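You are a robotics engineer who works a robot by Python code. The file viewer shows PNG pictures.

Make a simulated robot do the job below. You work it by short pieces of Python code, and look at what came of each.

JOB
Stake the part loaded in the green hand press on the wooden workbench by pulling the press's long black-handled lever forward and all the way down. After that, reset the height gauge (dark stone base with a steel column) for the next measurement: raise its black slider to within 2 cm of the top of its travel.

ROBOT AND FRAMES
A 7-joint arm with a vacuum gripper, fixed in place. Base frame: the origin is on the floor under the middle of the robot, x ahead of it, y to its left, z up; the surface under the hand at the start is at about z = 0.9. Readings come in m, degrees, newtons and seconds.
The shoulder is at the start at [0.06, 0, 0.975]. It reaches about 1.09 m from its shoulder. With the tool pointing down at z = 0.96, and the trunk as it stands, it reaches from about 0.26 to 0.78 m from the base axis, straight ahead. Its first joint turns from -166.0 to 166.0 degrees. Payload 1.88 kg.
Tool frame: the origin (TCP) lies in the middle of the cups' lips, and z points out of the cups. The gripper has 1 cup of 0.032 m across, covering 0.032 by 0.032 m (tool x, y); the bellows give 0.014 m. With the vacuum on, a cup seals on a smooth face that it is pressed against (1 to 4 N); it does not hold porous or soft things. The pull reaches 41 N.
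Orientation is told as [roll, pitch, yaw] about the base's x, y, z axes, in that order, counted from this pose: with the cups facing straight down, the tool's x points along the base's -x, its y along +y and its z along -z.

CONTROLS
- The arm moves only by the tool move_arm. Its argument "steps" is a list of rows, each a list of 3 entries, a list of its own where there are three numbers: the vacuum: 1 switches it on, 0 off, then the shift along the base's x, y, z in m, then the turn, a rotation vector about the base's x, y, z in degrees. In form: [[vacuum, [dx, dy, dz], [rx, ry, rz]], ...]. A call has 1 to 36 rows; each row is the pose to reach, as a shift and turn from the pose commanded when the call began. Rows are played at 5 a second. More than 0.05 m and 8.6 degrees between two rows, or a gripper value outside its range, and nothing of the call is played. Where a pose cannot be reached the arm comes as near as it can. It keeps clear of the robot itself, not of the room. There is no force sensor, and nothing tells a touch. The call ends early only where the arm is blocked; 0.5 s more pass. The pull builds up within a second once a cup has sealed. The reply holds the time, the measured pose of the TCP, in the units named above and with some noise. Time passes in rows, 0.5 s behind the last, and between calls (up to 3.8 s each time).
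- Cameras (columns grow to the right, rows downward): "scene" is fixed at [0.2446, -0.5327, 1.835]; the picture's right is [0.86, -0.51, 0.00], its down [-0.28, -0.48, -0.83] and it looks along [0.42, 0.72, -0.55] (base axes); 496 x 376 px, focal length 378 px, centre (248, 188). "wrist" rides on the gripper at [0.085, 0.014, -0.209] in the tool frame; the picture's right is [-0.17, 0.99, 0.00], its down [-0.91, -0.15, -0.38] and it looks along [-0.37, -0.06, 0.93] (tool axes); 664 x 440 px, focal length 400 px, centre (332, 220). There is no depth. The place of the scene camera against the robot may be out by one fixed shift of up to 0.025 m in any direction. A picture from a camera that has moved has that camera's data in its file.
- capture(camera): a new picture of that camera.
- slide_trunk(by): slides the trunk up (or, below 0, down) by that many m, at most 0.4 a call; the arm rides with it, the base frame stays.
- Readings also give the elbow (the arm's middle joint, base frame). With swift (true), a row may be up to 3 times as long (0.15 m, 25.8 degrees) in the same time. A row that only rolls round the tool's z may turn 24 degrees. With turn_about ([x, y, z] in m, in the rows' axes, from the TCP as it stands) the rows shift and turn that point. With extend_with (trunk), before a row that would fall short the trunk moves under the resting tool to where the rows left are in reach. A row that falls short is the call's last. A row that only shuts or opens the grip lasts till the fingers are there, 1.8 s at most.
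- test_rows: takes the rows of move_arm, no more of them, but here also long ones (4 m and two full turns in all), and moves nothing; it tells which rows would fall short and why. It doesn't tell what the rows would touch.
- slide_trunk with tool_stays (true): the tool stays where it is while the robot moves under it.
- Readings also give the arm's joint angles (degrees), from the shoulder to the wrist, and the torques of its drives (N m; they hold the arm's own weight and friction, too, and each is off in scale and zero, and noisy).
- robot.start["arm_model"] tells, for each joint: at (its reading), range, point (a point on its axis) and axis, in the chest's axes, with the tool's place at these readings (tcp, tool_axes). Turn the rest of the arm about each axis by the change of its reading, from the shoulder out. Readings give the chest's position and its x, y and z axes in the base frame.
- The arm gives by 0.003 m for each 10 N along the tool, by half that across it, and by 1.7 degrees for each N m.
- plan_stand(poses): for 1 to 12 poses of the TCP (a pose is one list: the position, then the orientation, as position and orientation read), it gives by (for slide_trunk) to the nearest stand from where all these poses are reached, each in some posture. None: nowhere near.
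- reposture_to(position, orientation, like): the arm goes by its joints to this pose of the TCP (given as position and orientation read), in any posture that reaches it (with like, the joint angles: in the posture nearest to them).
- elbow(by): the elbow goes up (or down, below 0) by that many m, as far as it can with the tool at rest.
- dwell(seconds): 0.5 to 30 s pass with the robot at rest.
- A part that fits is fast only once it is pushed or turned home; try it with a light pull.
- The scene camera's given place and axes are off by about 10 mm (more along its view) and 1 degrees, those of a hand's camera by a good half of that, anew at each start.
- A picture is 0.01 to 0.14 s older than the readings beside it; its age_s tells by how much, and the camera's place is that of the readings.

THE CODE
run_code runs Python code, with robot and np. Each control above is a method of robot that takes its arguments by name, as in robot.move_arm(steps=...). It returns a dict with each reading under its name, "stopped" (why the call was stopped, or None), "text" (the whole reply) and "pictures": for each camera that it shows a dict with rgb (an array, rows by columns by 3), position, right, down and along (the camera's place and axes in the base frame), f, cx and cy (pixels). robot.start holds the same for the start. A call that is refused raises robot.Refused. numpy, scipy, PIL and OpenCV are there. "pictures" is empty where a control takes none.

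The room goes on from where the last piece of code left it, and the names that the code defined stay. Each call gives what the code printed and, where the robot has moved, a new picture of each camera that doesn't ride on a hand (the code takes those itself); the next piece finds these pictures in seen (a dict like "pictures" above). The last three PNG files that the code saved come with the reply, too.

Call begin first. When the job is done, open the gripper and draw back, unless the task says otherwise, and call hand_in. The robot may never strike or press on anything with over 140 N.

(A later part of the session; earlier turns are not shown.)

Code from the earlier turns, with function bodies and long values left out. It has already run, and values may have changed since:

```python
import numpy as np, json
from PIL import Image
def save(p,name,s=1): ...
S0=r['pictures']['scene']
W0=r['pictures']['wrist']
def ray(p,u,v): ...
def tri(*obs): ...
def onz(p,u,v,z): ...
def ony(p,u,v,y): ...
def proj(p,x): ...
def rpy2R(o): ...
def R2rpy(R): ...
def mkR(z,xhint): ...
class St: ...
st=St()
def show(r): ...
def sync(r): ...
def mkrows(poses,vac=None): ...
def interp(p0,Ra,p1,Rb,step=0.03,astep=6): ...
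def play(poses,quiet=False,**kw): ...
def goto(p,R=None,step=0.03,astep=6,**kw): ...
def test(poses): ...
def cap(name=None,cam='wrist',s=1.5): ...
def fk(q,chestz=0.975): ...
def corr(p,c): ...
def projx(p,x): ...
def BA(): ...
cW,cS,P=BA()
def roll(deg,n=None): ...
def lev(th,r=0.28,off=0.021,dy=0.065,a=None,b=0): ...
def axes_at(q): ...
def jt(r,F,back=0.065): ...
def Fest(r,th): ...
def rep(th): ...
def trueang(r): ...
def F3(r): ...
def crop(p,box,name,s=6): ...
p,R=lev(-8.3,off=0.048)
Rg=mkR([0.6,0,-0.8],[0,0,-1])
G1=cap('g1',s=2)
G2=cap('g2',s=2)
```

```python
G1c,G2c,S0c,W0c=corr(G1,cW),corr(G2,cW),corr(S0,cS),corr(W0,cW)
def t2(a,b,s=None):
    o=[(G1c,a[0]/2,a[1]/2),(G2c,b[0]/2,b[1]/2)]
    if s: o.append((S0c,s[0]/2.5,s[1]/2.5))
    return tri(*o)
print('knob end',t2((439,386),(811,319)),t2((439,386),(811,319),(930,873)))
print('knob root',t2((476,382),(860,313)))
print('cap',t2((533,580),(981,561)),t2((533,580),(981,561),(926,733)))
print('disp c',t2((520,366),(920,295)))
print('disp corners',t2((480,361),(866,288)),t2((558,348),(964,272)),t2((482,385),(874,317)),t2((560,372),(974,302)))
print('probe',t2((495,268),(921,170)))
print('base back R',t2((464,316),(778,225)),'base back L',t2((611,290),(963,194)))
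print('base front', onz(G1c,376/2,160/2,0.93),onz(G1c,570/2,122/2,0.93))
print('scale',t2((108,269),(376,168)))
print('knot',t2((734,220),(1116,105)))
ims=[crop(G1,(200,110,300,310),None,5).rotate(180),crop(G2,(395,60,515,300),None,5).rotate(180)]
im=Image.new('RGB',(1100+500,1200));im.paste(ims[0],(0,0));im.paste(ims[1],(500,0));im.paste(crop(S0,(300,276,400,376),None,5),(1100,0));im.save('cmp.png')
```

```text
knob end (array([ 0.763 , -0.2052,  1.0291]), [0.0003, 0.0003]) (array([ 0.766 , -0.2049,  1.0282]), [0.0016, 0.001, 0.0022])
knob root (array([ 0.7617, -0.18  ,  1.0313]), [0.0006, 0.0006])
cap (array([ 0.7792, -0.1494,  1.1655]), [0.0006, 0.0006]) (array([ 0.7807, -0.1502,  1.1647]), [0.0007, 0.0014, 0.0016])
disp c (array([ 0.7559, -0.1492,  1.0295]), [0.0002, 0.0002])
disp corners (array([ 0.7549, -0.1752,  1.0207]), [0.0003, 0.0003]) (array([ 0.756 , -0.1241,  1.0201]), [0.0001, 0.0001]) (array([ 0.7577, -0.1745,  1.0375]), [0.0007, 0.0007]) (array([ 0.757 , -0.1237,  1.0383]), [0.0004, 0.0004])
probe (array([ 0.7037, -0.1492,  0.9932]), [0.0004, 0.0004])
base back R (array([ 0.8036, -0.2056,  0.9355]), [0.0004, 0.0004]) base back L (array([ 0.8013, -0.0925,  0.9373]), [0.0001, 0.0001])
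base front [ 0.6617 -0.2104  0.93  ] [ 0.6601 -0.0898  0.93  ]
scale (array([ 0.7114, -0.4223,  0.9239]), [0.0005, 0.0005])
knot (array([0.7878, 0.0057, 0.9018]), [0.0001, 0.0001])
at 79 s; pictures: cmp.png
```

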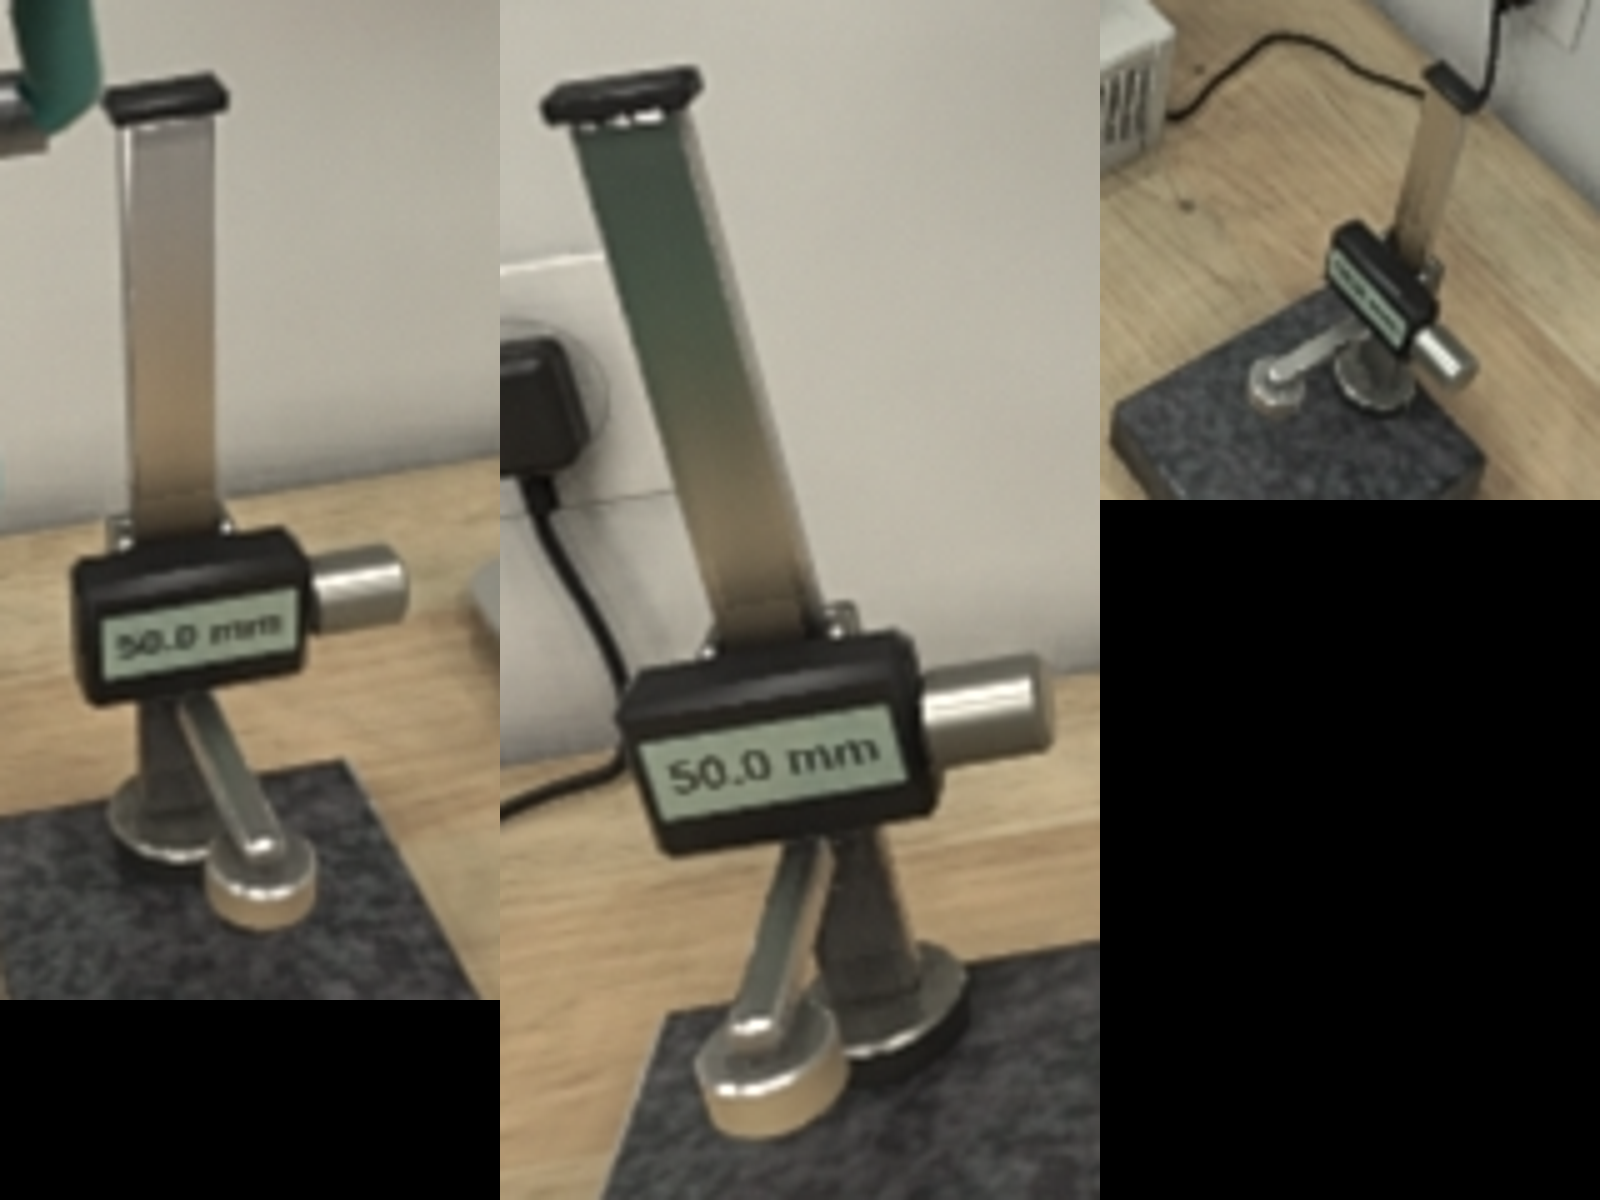

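```python
a=np.radians(15)
Rk=mkR([np.cos(a),0,-np.sin(a)],[0,1,0])
KN=np.array([0.764,-0.193,1.030])
def under(dz,y=-0.194,back=0.0):
    c=np.array([KN[0],y,KN[2]-0.0187+dz])
    return c+Rk[:,2]*(0.062-back),Rk
print(R2rpy(Rk),under(0)[0])
poses=[(np.array([0.62,-0.25,1.12]),Rk),under(-0.012,-0.245,0.13),under(-0.012,-0.245),under(-0.012),under(0.06),under(0.12)]
test(poses)
print(robot.plan_stand(poses=[list(map(float,np.r_[p,R2rpy(R)])) for p,R in poses])['text'])
```

```text
[ 75.   0. -90.] [ 0.8238874  -0.194       0.99525322]
every row is in reach
by: 0.0
at 79 s; pictures: scene
```

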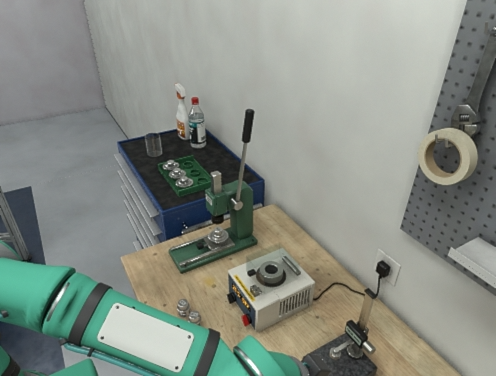

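```python
r=goto([0.66,-0.25,1.13],Rk,step=0.02,astep=5)
print(fk(r['joint angles'],r['chest position'][2])[0].round(3))
G3=cap('g3',s=1.5)
```

```text
t 83.7 pos [0.6616, -0.2515, 1.1287] ori [75.0, 0.0, -90.1] stop None 
  q [39.4, -18.5, 54.0, 96.4, 103.6, 50.2, -59.8] tau [0.07, -10.77, -14.89, -8.61, 0.29, 0.82, 0.03] elbow [0.1236, -0.0502, 1.4355] chest z 1.1087
[[ 0.06  -0.     0.936]
 [ 0.06  -0.     1.109]
 [ 0.011  0.04   1.297]
 [ 0.125 -0.054  1.436]
 [ 0.216 -0.129  1.383]
 [ 0.366 -0.251  1.21 ]
 [ 0.433 -0.252  1.192]]
at 84 s; pictures: scene, g3.png
```

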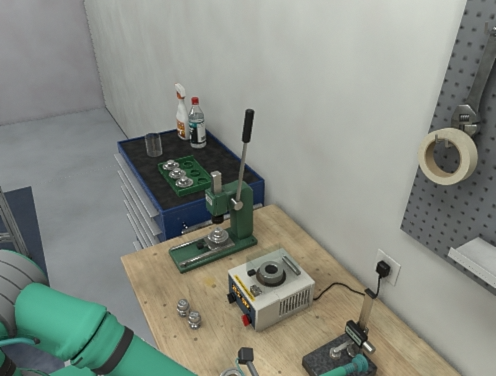

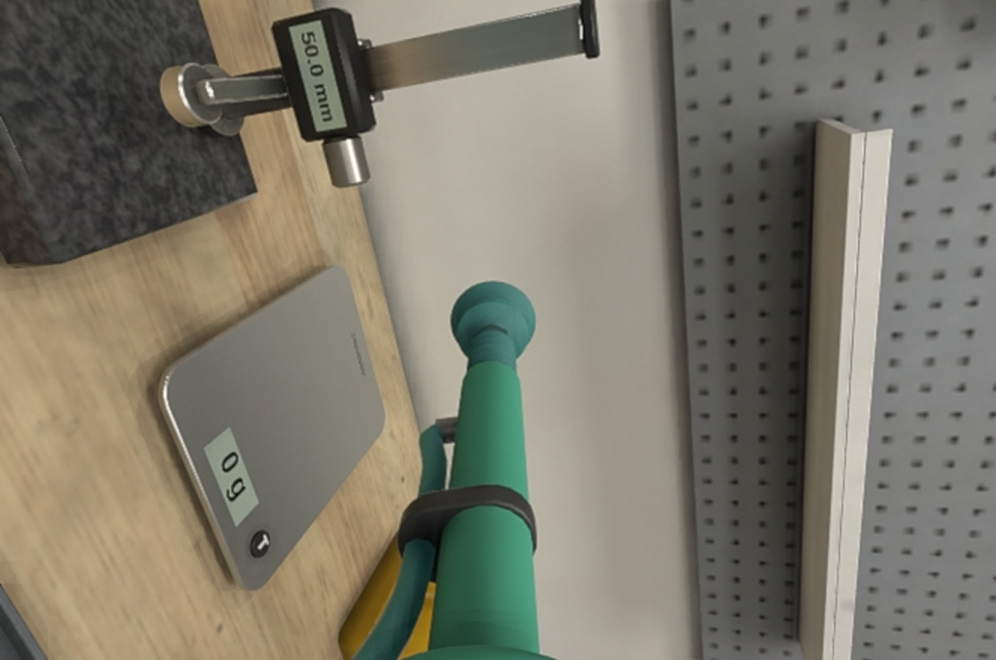

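```python
r=goto(*under(-0.012,-0.24,0.10),step=0.02)
G4=cap('g4',s=2)
G3c,G4c=corr(G3,cW),corr(G4,cW)
for n,x in [('kend',[0.763,-0.2052,1.0291]),('kroot',[0.7617,-0.18,1.031]),('cap',[0.779,-0.149,1.1655])]:
    print(n,projx(G3c,x)*1.5,projx(G4c,x)*2)
```

```text
t 85.6 pos [0.7275, -0.2426, 1.0071] ori [75.0, 0.0, -90.1] stop None 
  q [33.0, -3.5, 64.6, 81.6, 118.9, 53.5, -76.9] tau [-0.51, -15.48, -15.67, -7.24, 0.29, 0.77, 0.01] elbow [0.2097, -0.0978, 1.3652] chest z 1.1087
kend [353.04018817 179.44471219] [732.55581873 258.08316192]
kroot [343.16289799 132.03278149] [726.80893077 170.4517781 ]
cap [592.15133101  18.65148812] [1268.18672285  -53.32395833]
at 86 s; pictures: scene, g4.png
```

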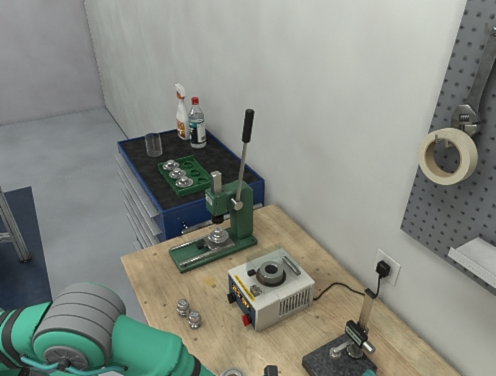

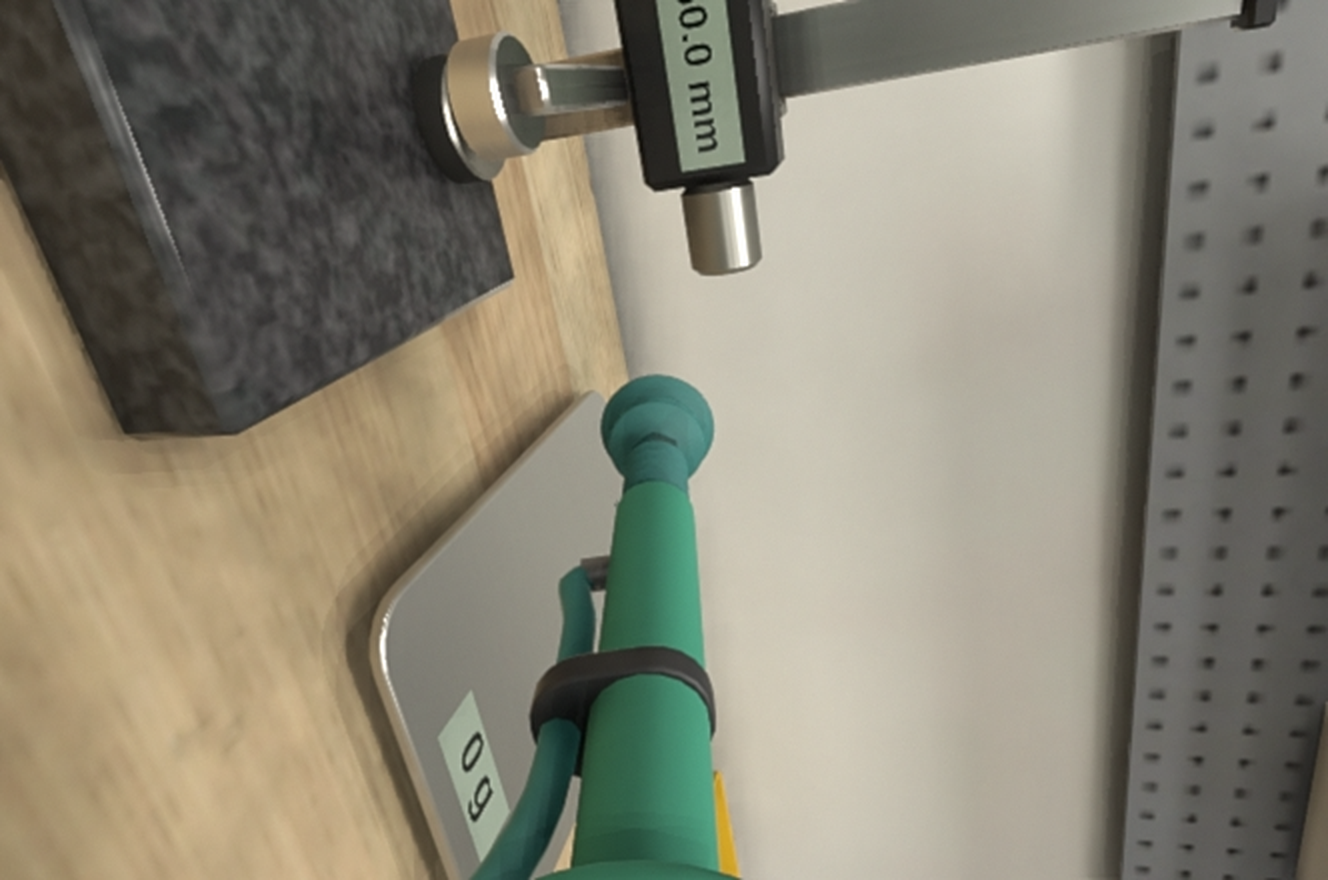

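```python
KN=np.array([0.764,-0.196,1.028])
r=goto(*under(-0.012,-0.24,0.0),step=0.015)
r=goto(*under(-0.012,-0.195,0.0),step=0.008)
G5=cap('g5',s=2)
tau0=np.array(r['joint torques']); print(jt(r,np.array([0,0,10.])).round(1))
```

```text
t 87.6 pos [0.8246, -0.2426, 0.9801] ori [75.0, 0.0, -90.1] stop None 
  q [27.2, 13.1, 59.7, 66.0, 125.1, 47.1, -74.8] tau [-0.74, -20.06, -16.21, -7.95, 0.3, 0.79, -0.08] elbow [0.2784, -0.1132, 1.3197] chest z 1.1087
t 89.2 pos [0.8244, -0.197, 0.9792] ori [75.0, 0.0, -90.2] stop None 
  q [22.6, 9.2, 62.5, 68.4, 132.6, 46.1, -79.5] tau [0.2, -18.93, -16.58, -7.78, 0.08, 0.83, 0.01] elbow [0.2751, -0.0878, 1.329] chest z 1.1087
[-0.  -7.2 -6.9 -4.9  0.6  2.   0. ]
at 89 s; pictures: scene, g5.png
```

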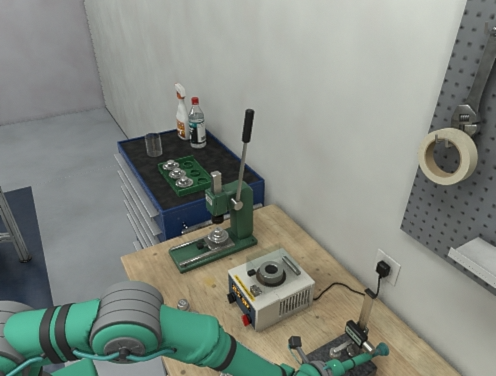

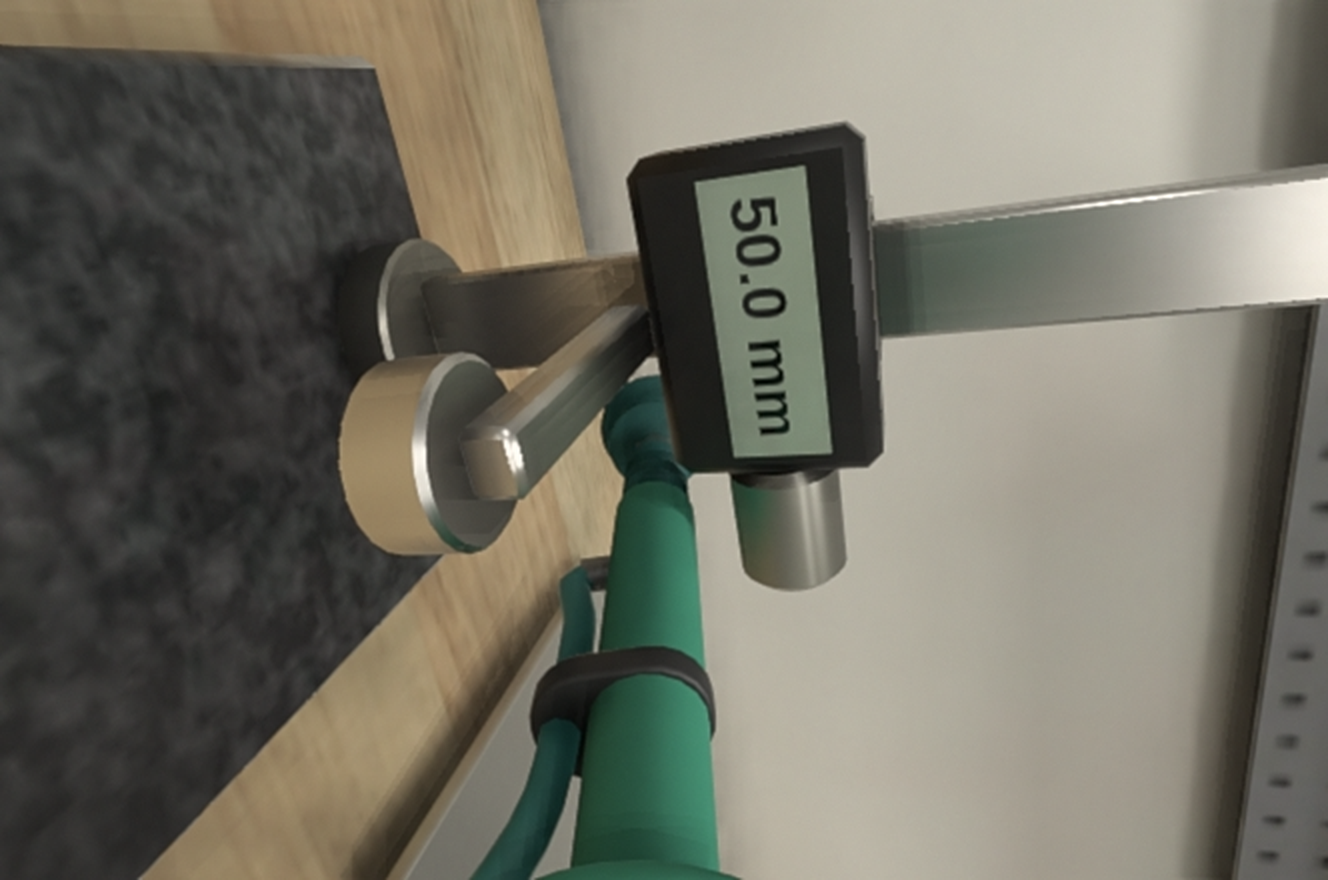

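```python
def Fup(r): 
    j=jt(r,np.array([0,0,1.])); return (r['joint torques'][5]-0.82)/j[5]
for dz in [-0.006,-0.002,0.002,0.006,0.010,0.015,0.02]:
    r=play([under(dz,-0.195)],quiet=True)
    print(dz,'lag',round((st.p[2]-r['position'][2])*1000,1),r['position'],r['joint torques'],'F',round(Fup(r),1))
    if r['stopped'] or Fup(r)>18: break
G6=cap('g6',s=1.5)
```

```text
-0.006 lag 2.7 [0.8247, -0.1963, 0.9846] [-0.18, -18.54, -16.41, -7.79, 0.08, 0.87, -0.05] F 0.3
-0.002 lag 3.3 [0.8245, -0.1969, 0.988] [-1.18, -20.8, -17.28, -8.55, 0.15, 1.4, -0.05] F 2.9
0.002 lag 1.9 [0.8239, -0.198, 0.9934] [-0.71, -22.36, -19.35, -10.5, 0.54, 1.85, -0.06] F 5.2
0.006 lag 2.5 [0.8247, -0.1961, 0.9968] [-0.71, -22.35, -19.78, -10.2, 0.56, 1.7, 0.01] F 4.4
0.01 lag 2.6 [0.8256, -0.1975, 1.0007] [-0.61, -21.08, -19.85, -10.48, 0.41, 1.68, 0.02] F 4.4
0.015 lag 1.9 [0.8247, -0.196, 1.0064] [-0.46, -21.41, -19.79, -10.27, 0.47, 1.66, 0.0] F 4.3
0.02 lag 1.6 [0.8248, -0.1963, 1.0117] [-0.49, -21.02, -19.76, -10.48, 0.46, 1.67, -0.02] F 4.3
at 93 s; pictures: scene, g6.png
```

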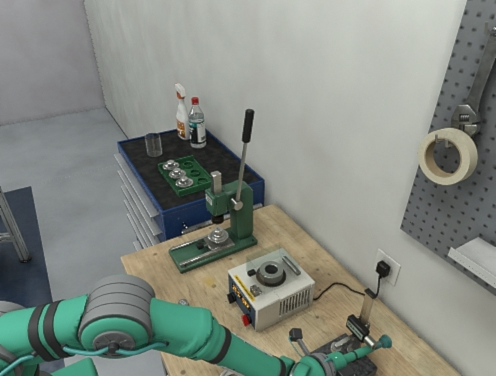

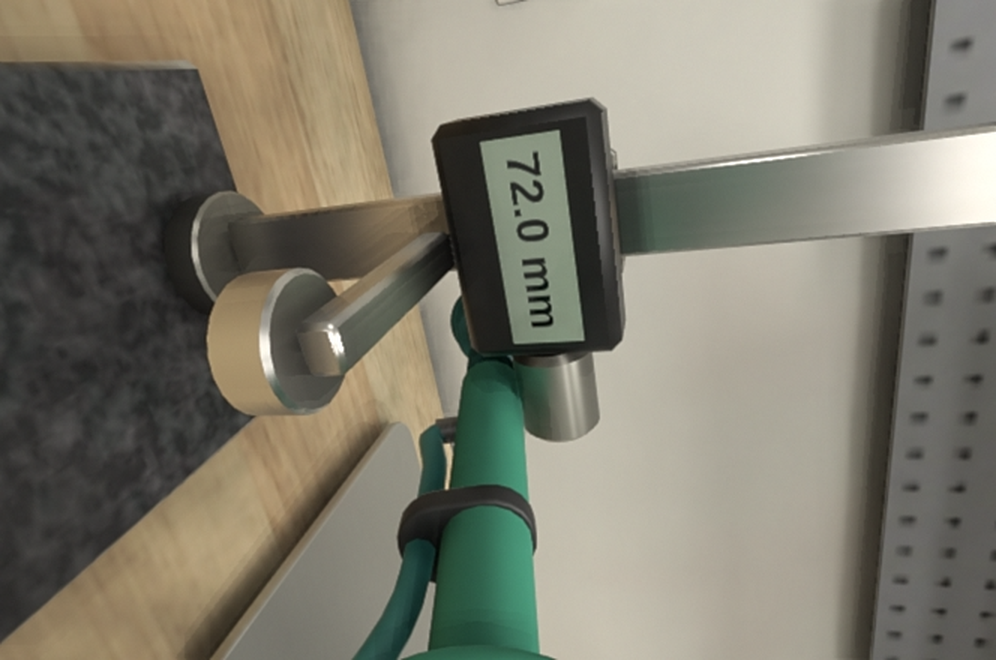

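```python
r=goto(*under(0.07,-0.195),step=0.007)
print('F',Fup(r))
dz=0.07
while dz<0.112 and Fup(r)<7.5:
    dz+=0.003
    r=play([under(dz,-0.195)],quiet=True)
    print(round(dz,3),'lag',round((st.p[2]-r['position'][2])*1000,1),r['position'],r['joint torques'],'F',round(Fup(r),1))
    if r['stopped']: break
G7=cap('g7',s=1.5)
```

```text
t 95.3 pos [0.8249, -0.1955, 1.0633] ori [75.4, -0.2, -90.2] stop None 
  q [22.7, 2.5, 57.2, 73.2, 128.7, 39.8, -70.5] tau [0.66, -20.37, -19.42, -10.14, 0.51, 1.45, -0.03] elbow [0.2462, -0.0762, 1.3691] chest z 1.1076
F 3.308709985608537
0.073 lag 0.7 [0.8249, -0.1967, 1.0656] [0.76, -20.51, -19.66, -10.35, 0.51, 1.64, 0.01] F 4.3
0.076 lag -0.2 [0.8235, -0.1957, 1.0695] [-0.33, -19.9, -19.21, -10.44, 0.33, 1.59, -0.01] F 4.1
0.079 lag 1.2 [0.825, -0.1965, 1.0711] [-0.46, -21.21, -19.45, -11.34, 0.63, 1.81, -0.07] F 5.2
0.082 lag 1.2 [0.8243, -0.1972, 1.0741] [0.52, -21.01, -19.79, -11.03, 0.83, 1.44, -0.04] F 3.3
0.085 lag -0.1 [0.8245, -0.1963, 1.0784] [0.19, -19.86, -19.97, -11.39, 0.58, 1.51, 0.03] F 3.7
0.088 lag 1.7 [0.8235, -0.1959, 1.0796] [-0.02, -20.67, -20.29, -12.11, 0.77, 1.89, -0.05] F 5.7
0.091 lag 4.4 [0.8236, -0.1959, 1.0799] [-0.37, -24.29, -22.96, -12.88, 0.66, 2.74, -0.01] F 10.2
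at 99 s; pictures: scene, g7.png
```

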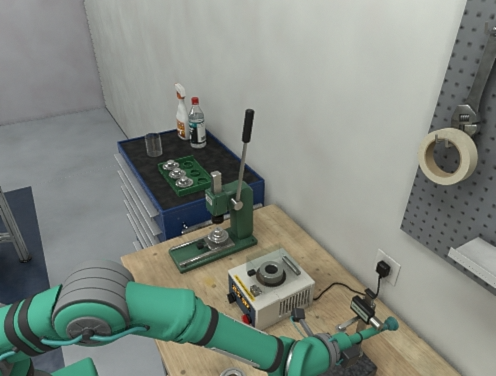

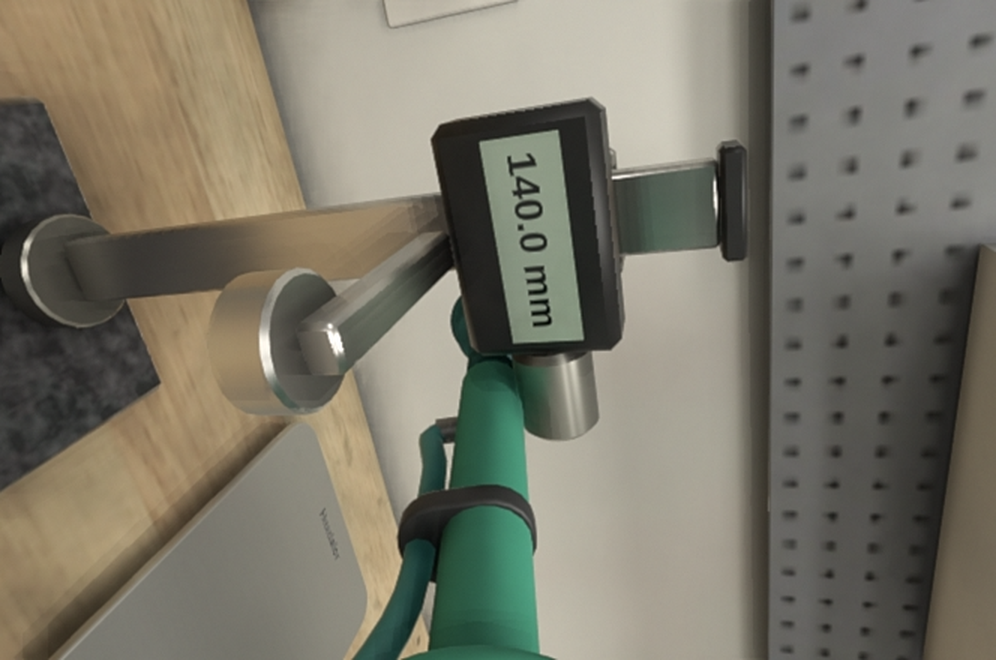

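```python
r=goto(*under(0.074,-0.195),step=0.004)
r=robot.dwell(seconds=3)
G8=cap('g8',s=1.2)
```

```text
t 100.6 pos [0.8252, -0.1965, 1.0663] ori [75.0, 0.0, -90.1] stop None 
  q [22.7, 2.5, 56.5, 73.3, 127.8, 38.9, -69.1] tau [-0.57, -18.35, -16.56, -8.43, 0.26, 0.88, -0.06] elbow [0.245, -0.0786, 1.3746] chest z 1.1076
at 104 s; pictures: scene, g8.png
```

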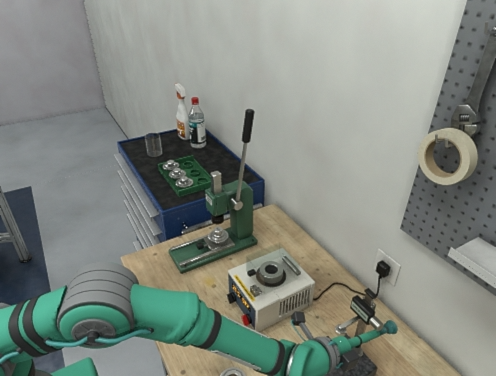

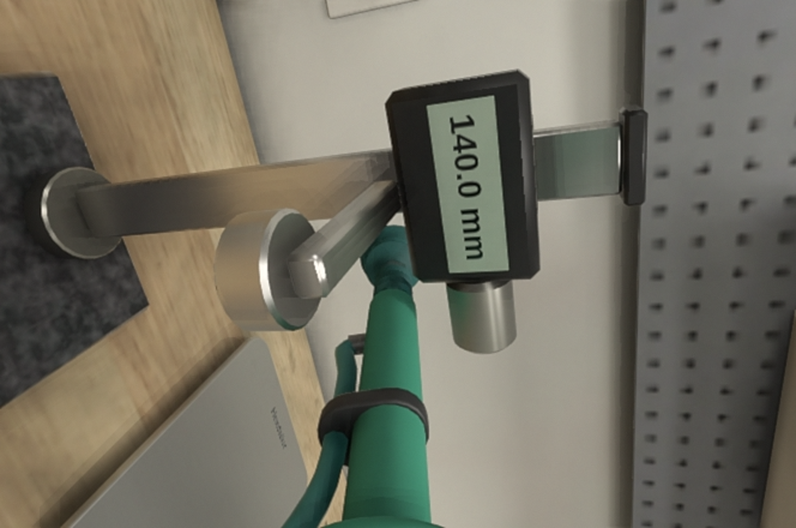

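```python
r=goto(*under(0.07,-0.24),step=0.01)
r=goto(*under(0.07,-0.24,0.16),step=0.02)
r=goto([0.60,-0.22,1.2],mkR([0.7,0.0,-0.7],[0,1,0]),step=0.02,astep=5)
r=goto([0.55,-0.05,1.22],mkR([0.6,0,-0.8],[0,0,-1]),step=0.02,astep=5)
r=robot.dwell(seconds=5)
G9=cap('g9',s=2)
r=goto([0.3832,0.0403,1.28],rpy2R([0,0,0.1]),step=0.02,astep=5)
Wn=cap('wn',s=1.5)
Sn=cap(None,cam='scene')
Image.fromarray(np.hstack([np.array(crop(x,(100,70,400,376),None,2)) for x in (S0,Sn)])).save('cmp.png')
```

```text
t 104.9 pos [0.8246, -0.2428, 1.0632] ori [75.0, 0.0, -90.1] stop None 
  q [27.3, 6.8, 54.0, 71.0, 120.0, 41.4, -64.9] tau [-0.71, -19.4, -16.49, -8.49, 0.29, 0.69, -0.07] elbow [0.2506, -0.1002, 1.3694] chest z 1.1076
t 107.3 pos [0.6701, -0.2409, 1.1052] ori [75.0, 0.0, -90.1] stop None 
  q [37.5, -18.0, 57.4, 95.2, 108.0, 50.3, -64.2] tau [-0.17, -10.74, -15.05, -8.48, 0.29, 0.78, 0.01] elbow [0.1362, -0.0575, 1.4254] chest z 1.1084
t 109.3 pos [0.6003, -0.2204, 1.1979] ori [45.4, 0.2, -90.2] stop None 
  q [34.4, -10.2, 13.6, 105.3, 28.5, 44.7, 19.6] tau [-0.1, -9.15, -11.33, -9.92, 0.29, 0.03, -0.09] elbow [0.0723, -0.0071, 1.4983] chest z 1.1084
t 113.6 pos [0.5498, -0.0524, 1.2206] ori [-0.1, -37.1, 0.2] stop None 
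  q [9.8, -21.8, 10.8, 111.4, -4.5, 50.4, -27.6] tau [0.32, -4.87, -9.1, -9.97, 0.09, -0.34, -0.06] elbow [-0.0123, 0.0114, 1.4953] chest z 1.1084
t 121.1 pos [0.3837, 0.0407, 1.2807] ori [0.0, -0.1, 0.1] stop None 
  q [-6.8, -12.5, -0.3, 96.3, -40.3, 119.1, -33.5] tau [0.27, -5.51, -8.54, -9.41, 0.05, 0.21, -0.09] elbow [0.0116, -0.0077, 1.5031] chest z 1.1084
at 121 s; pictures: scene, g9.png, wn.png, cmp.png
```

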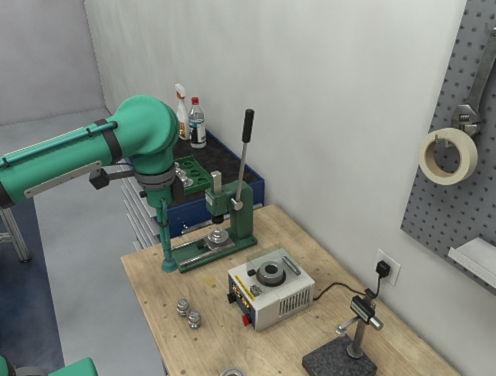

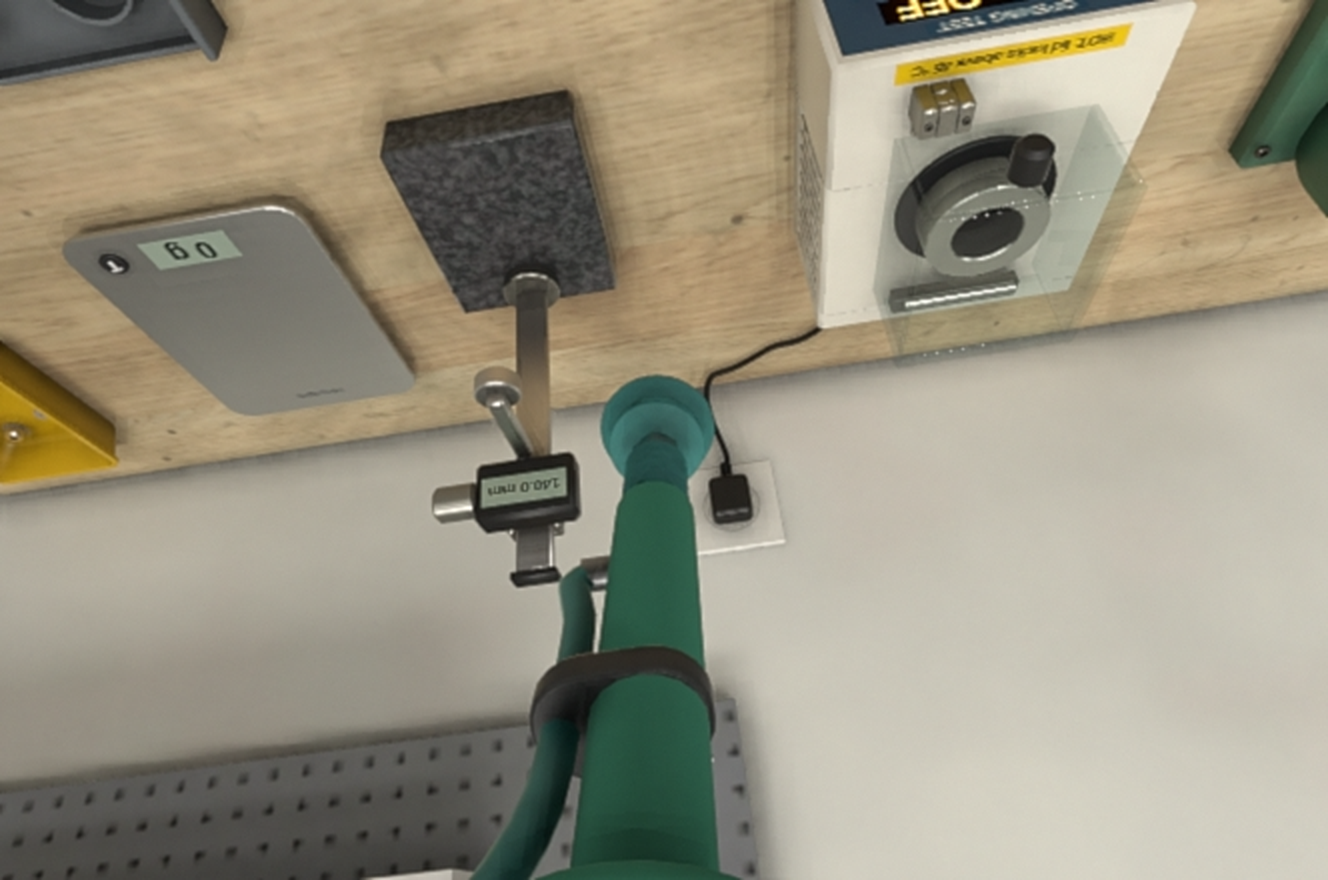

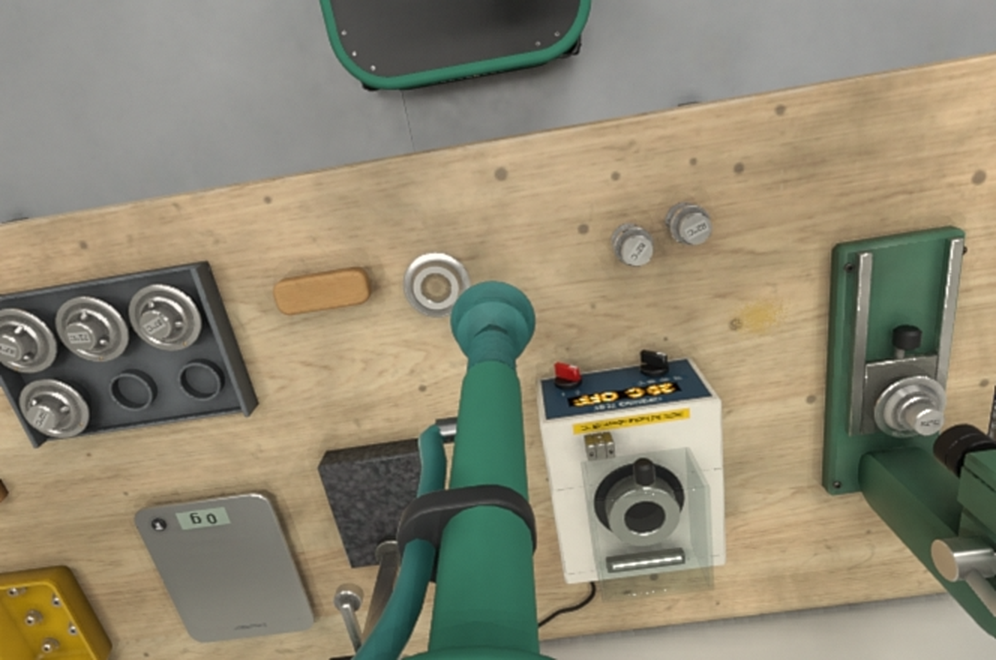

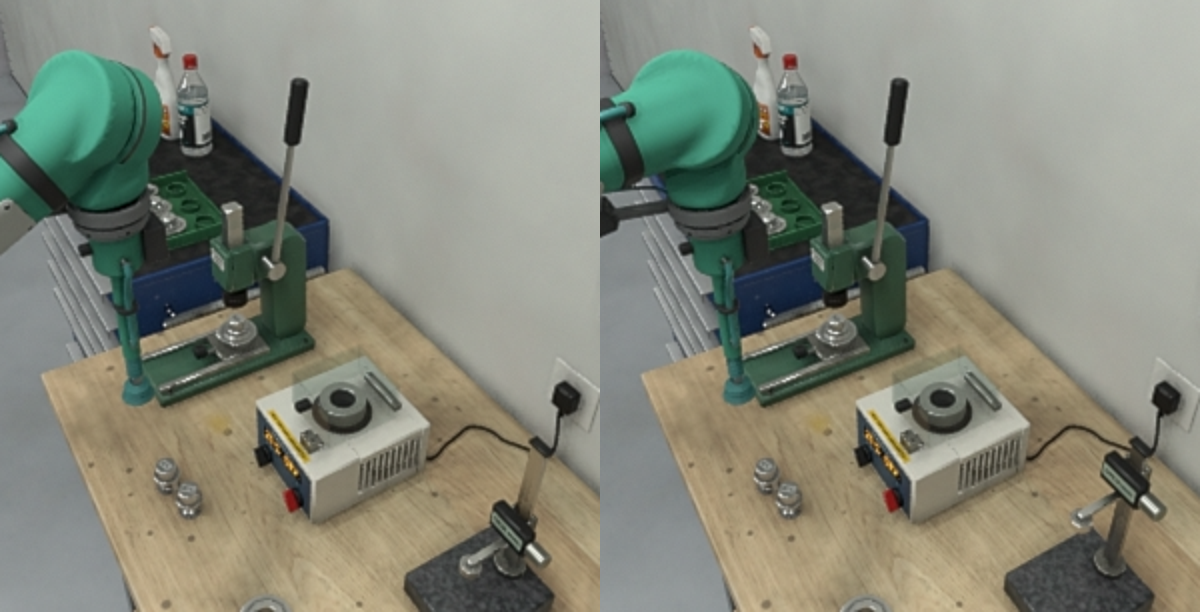

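Request:
hand_in()

```text
Handed in.
```

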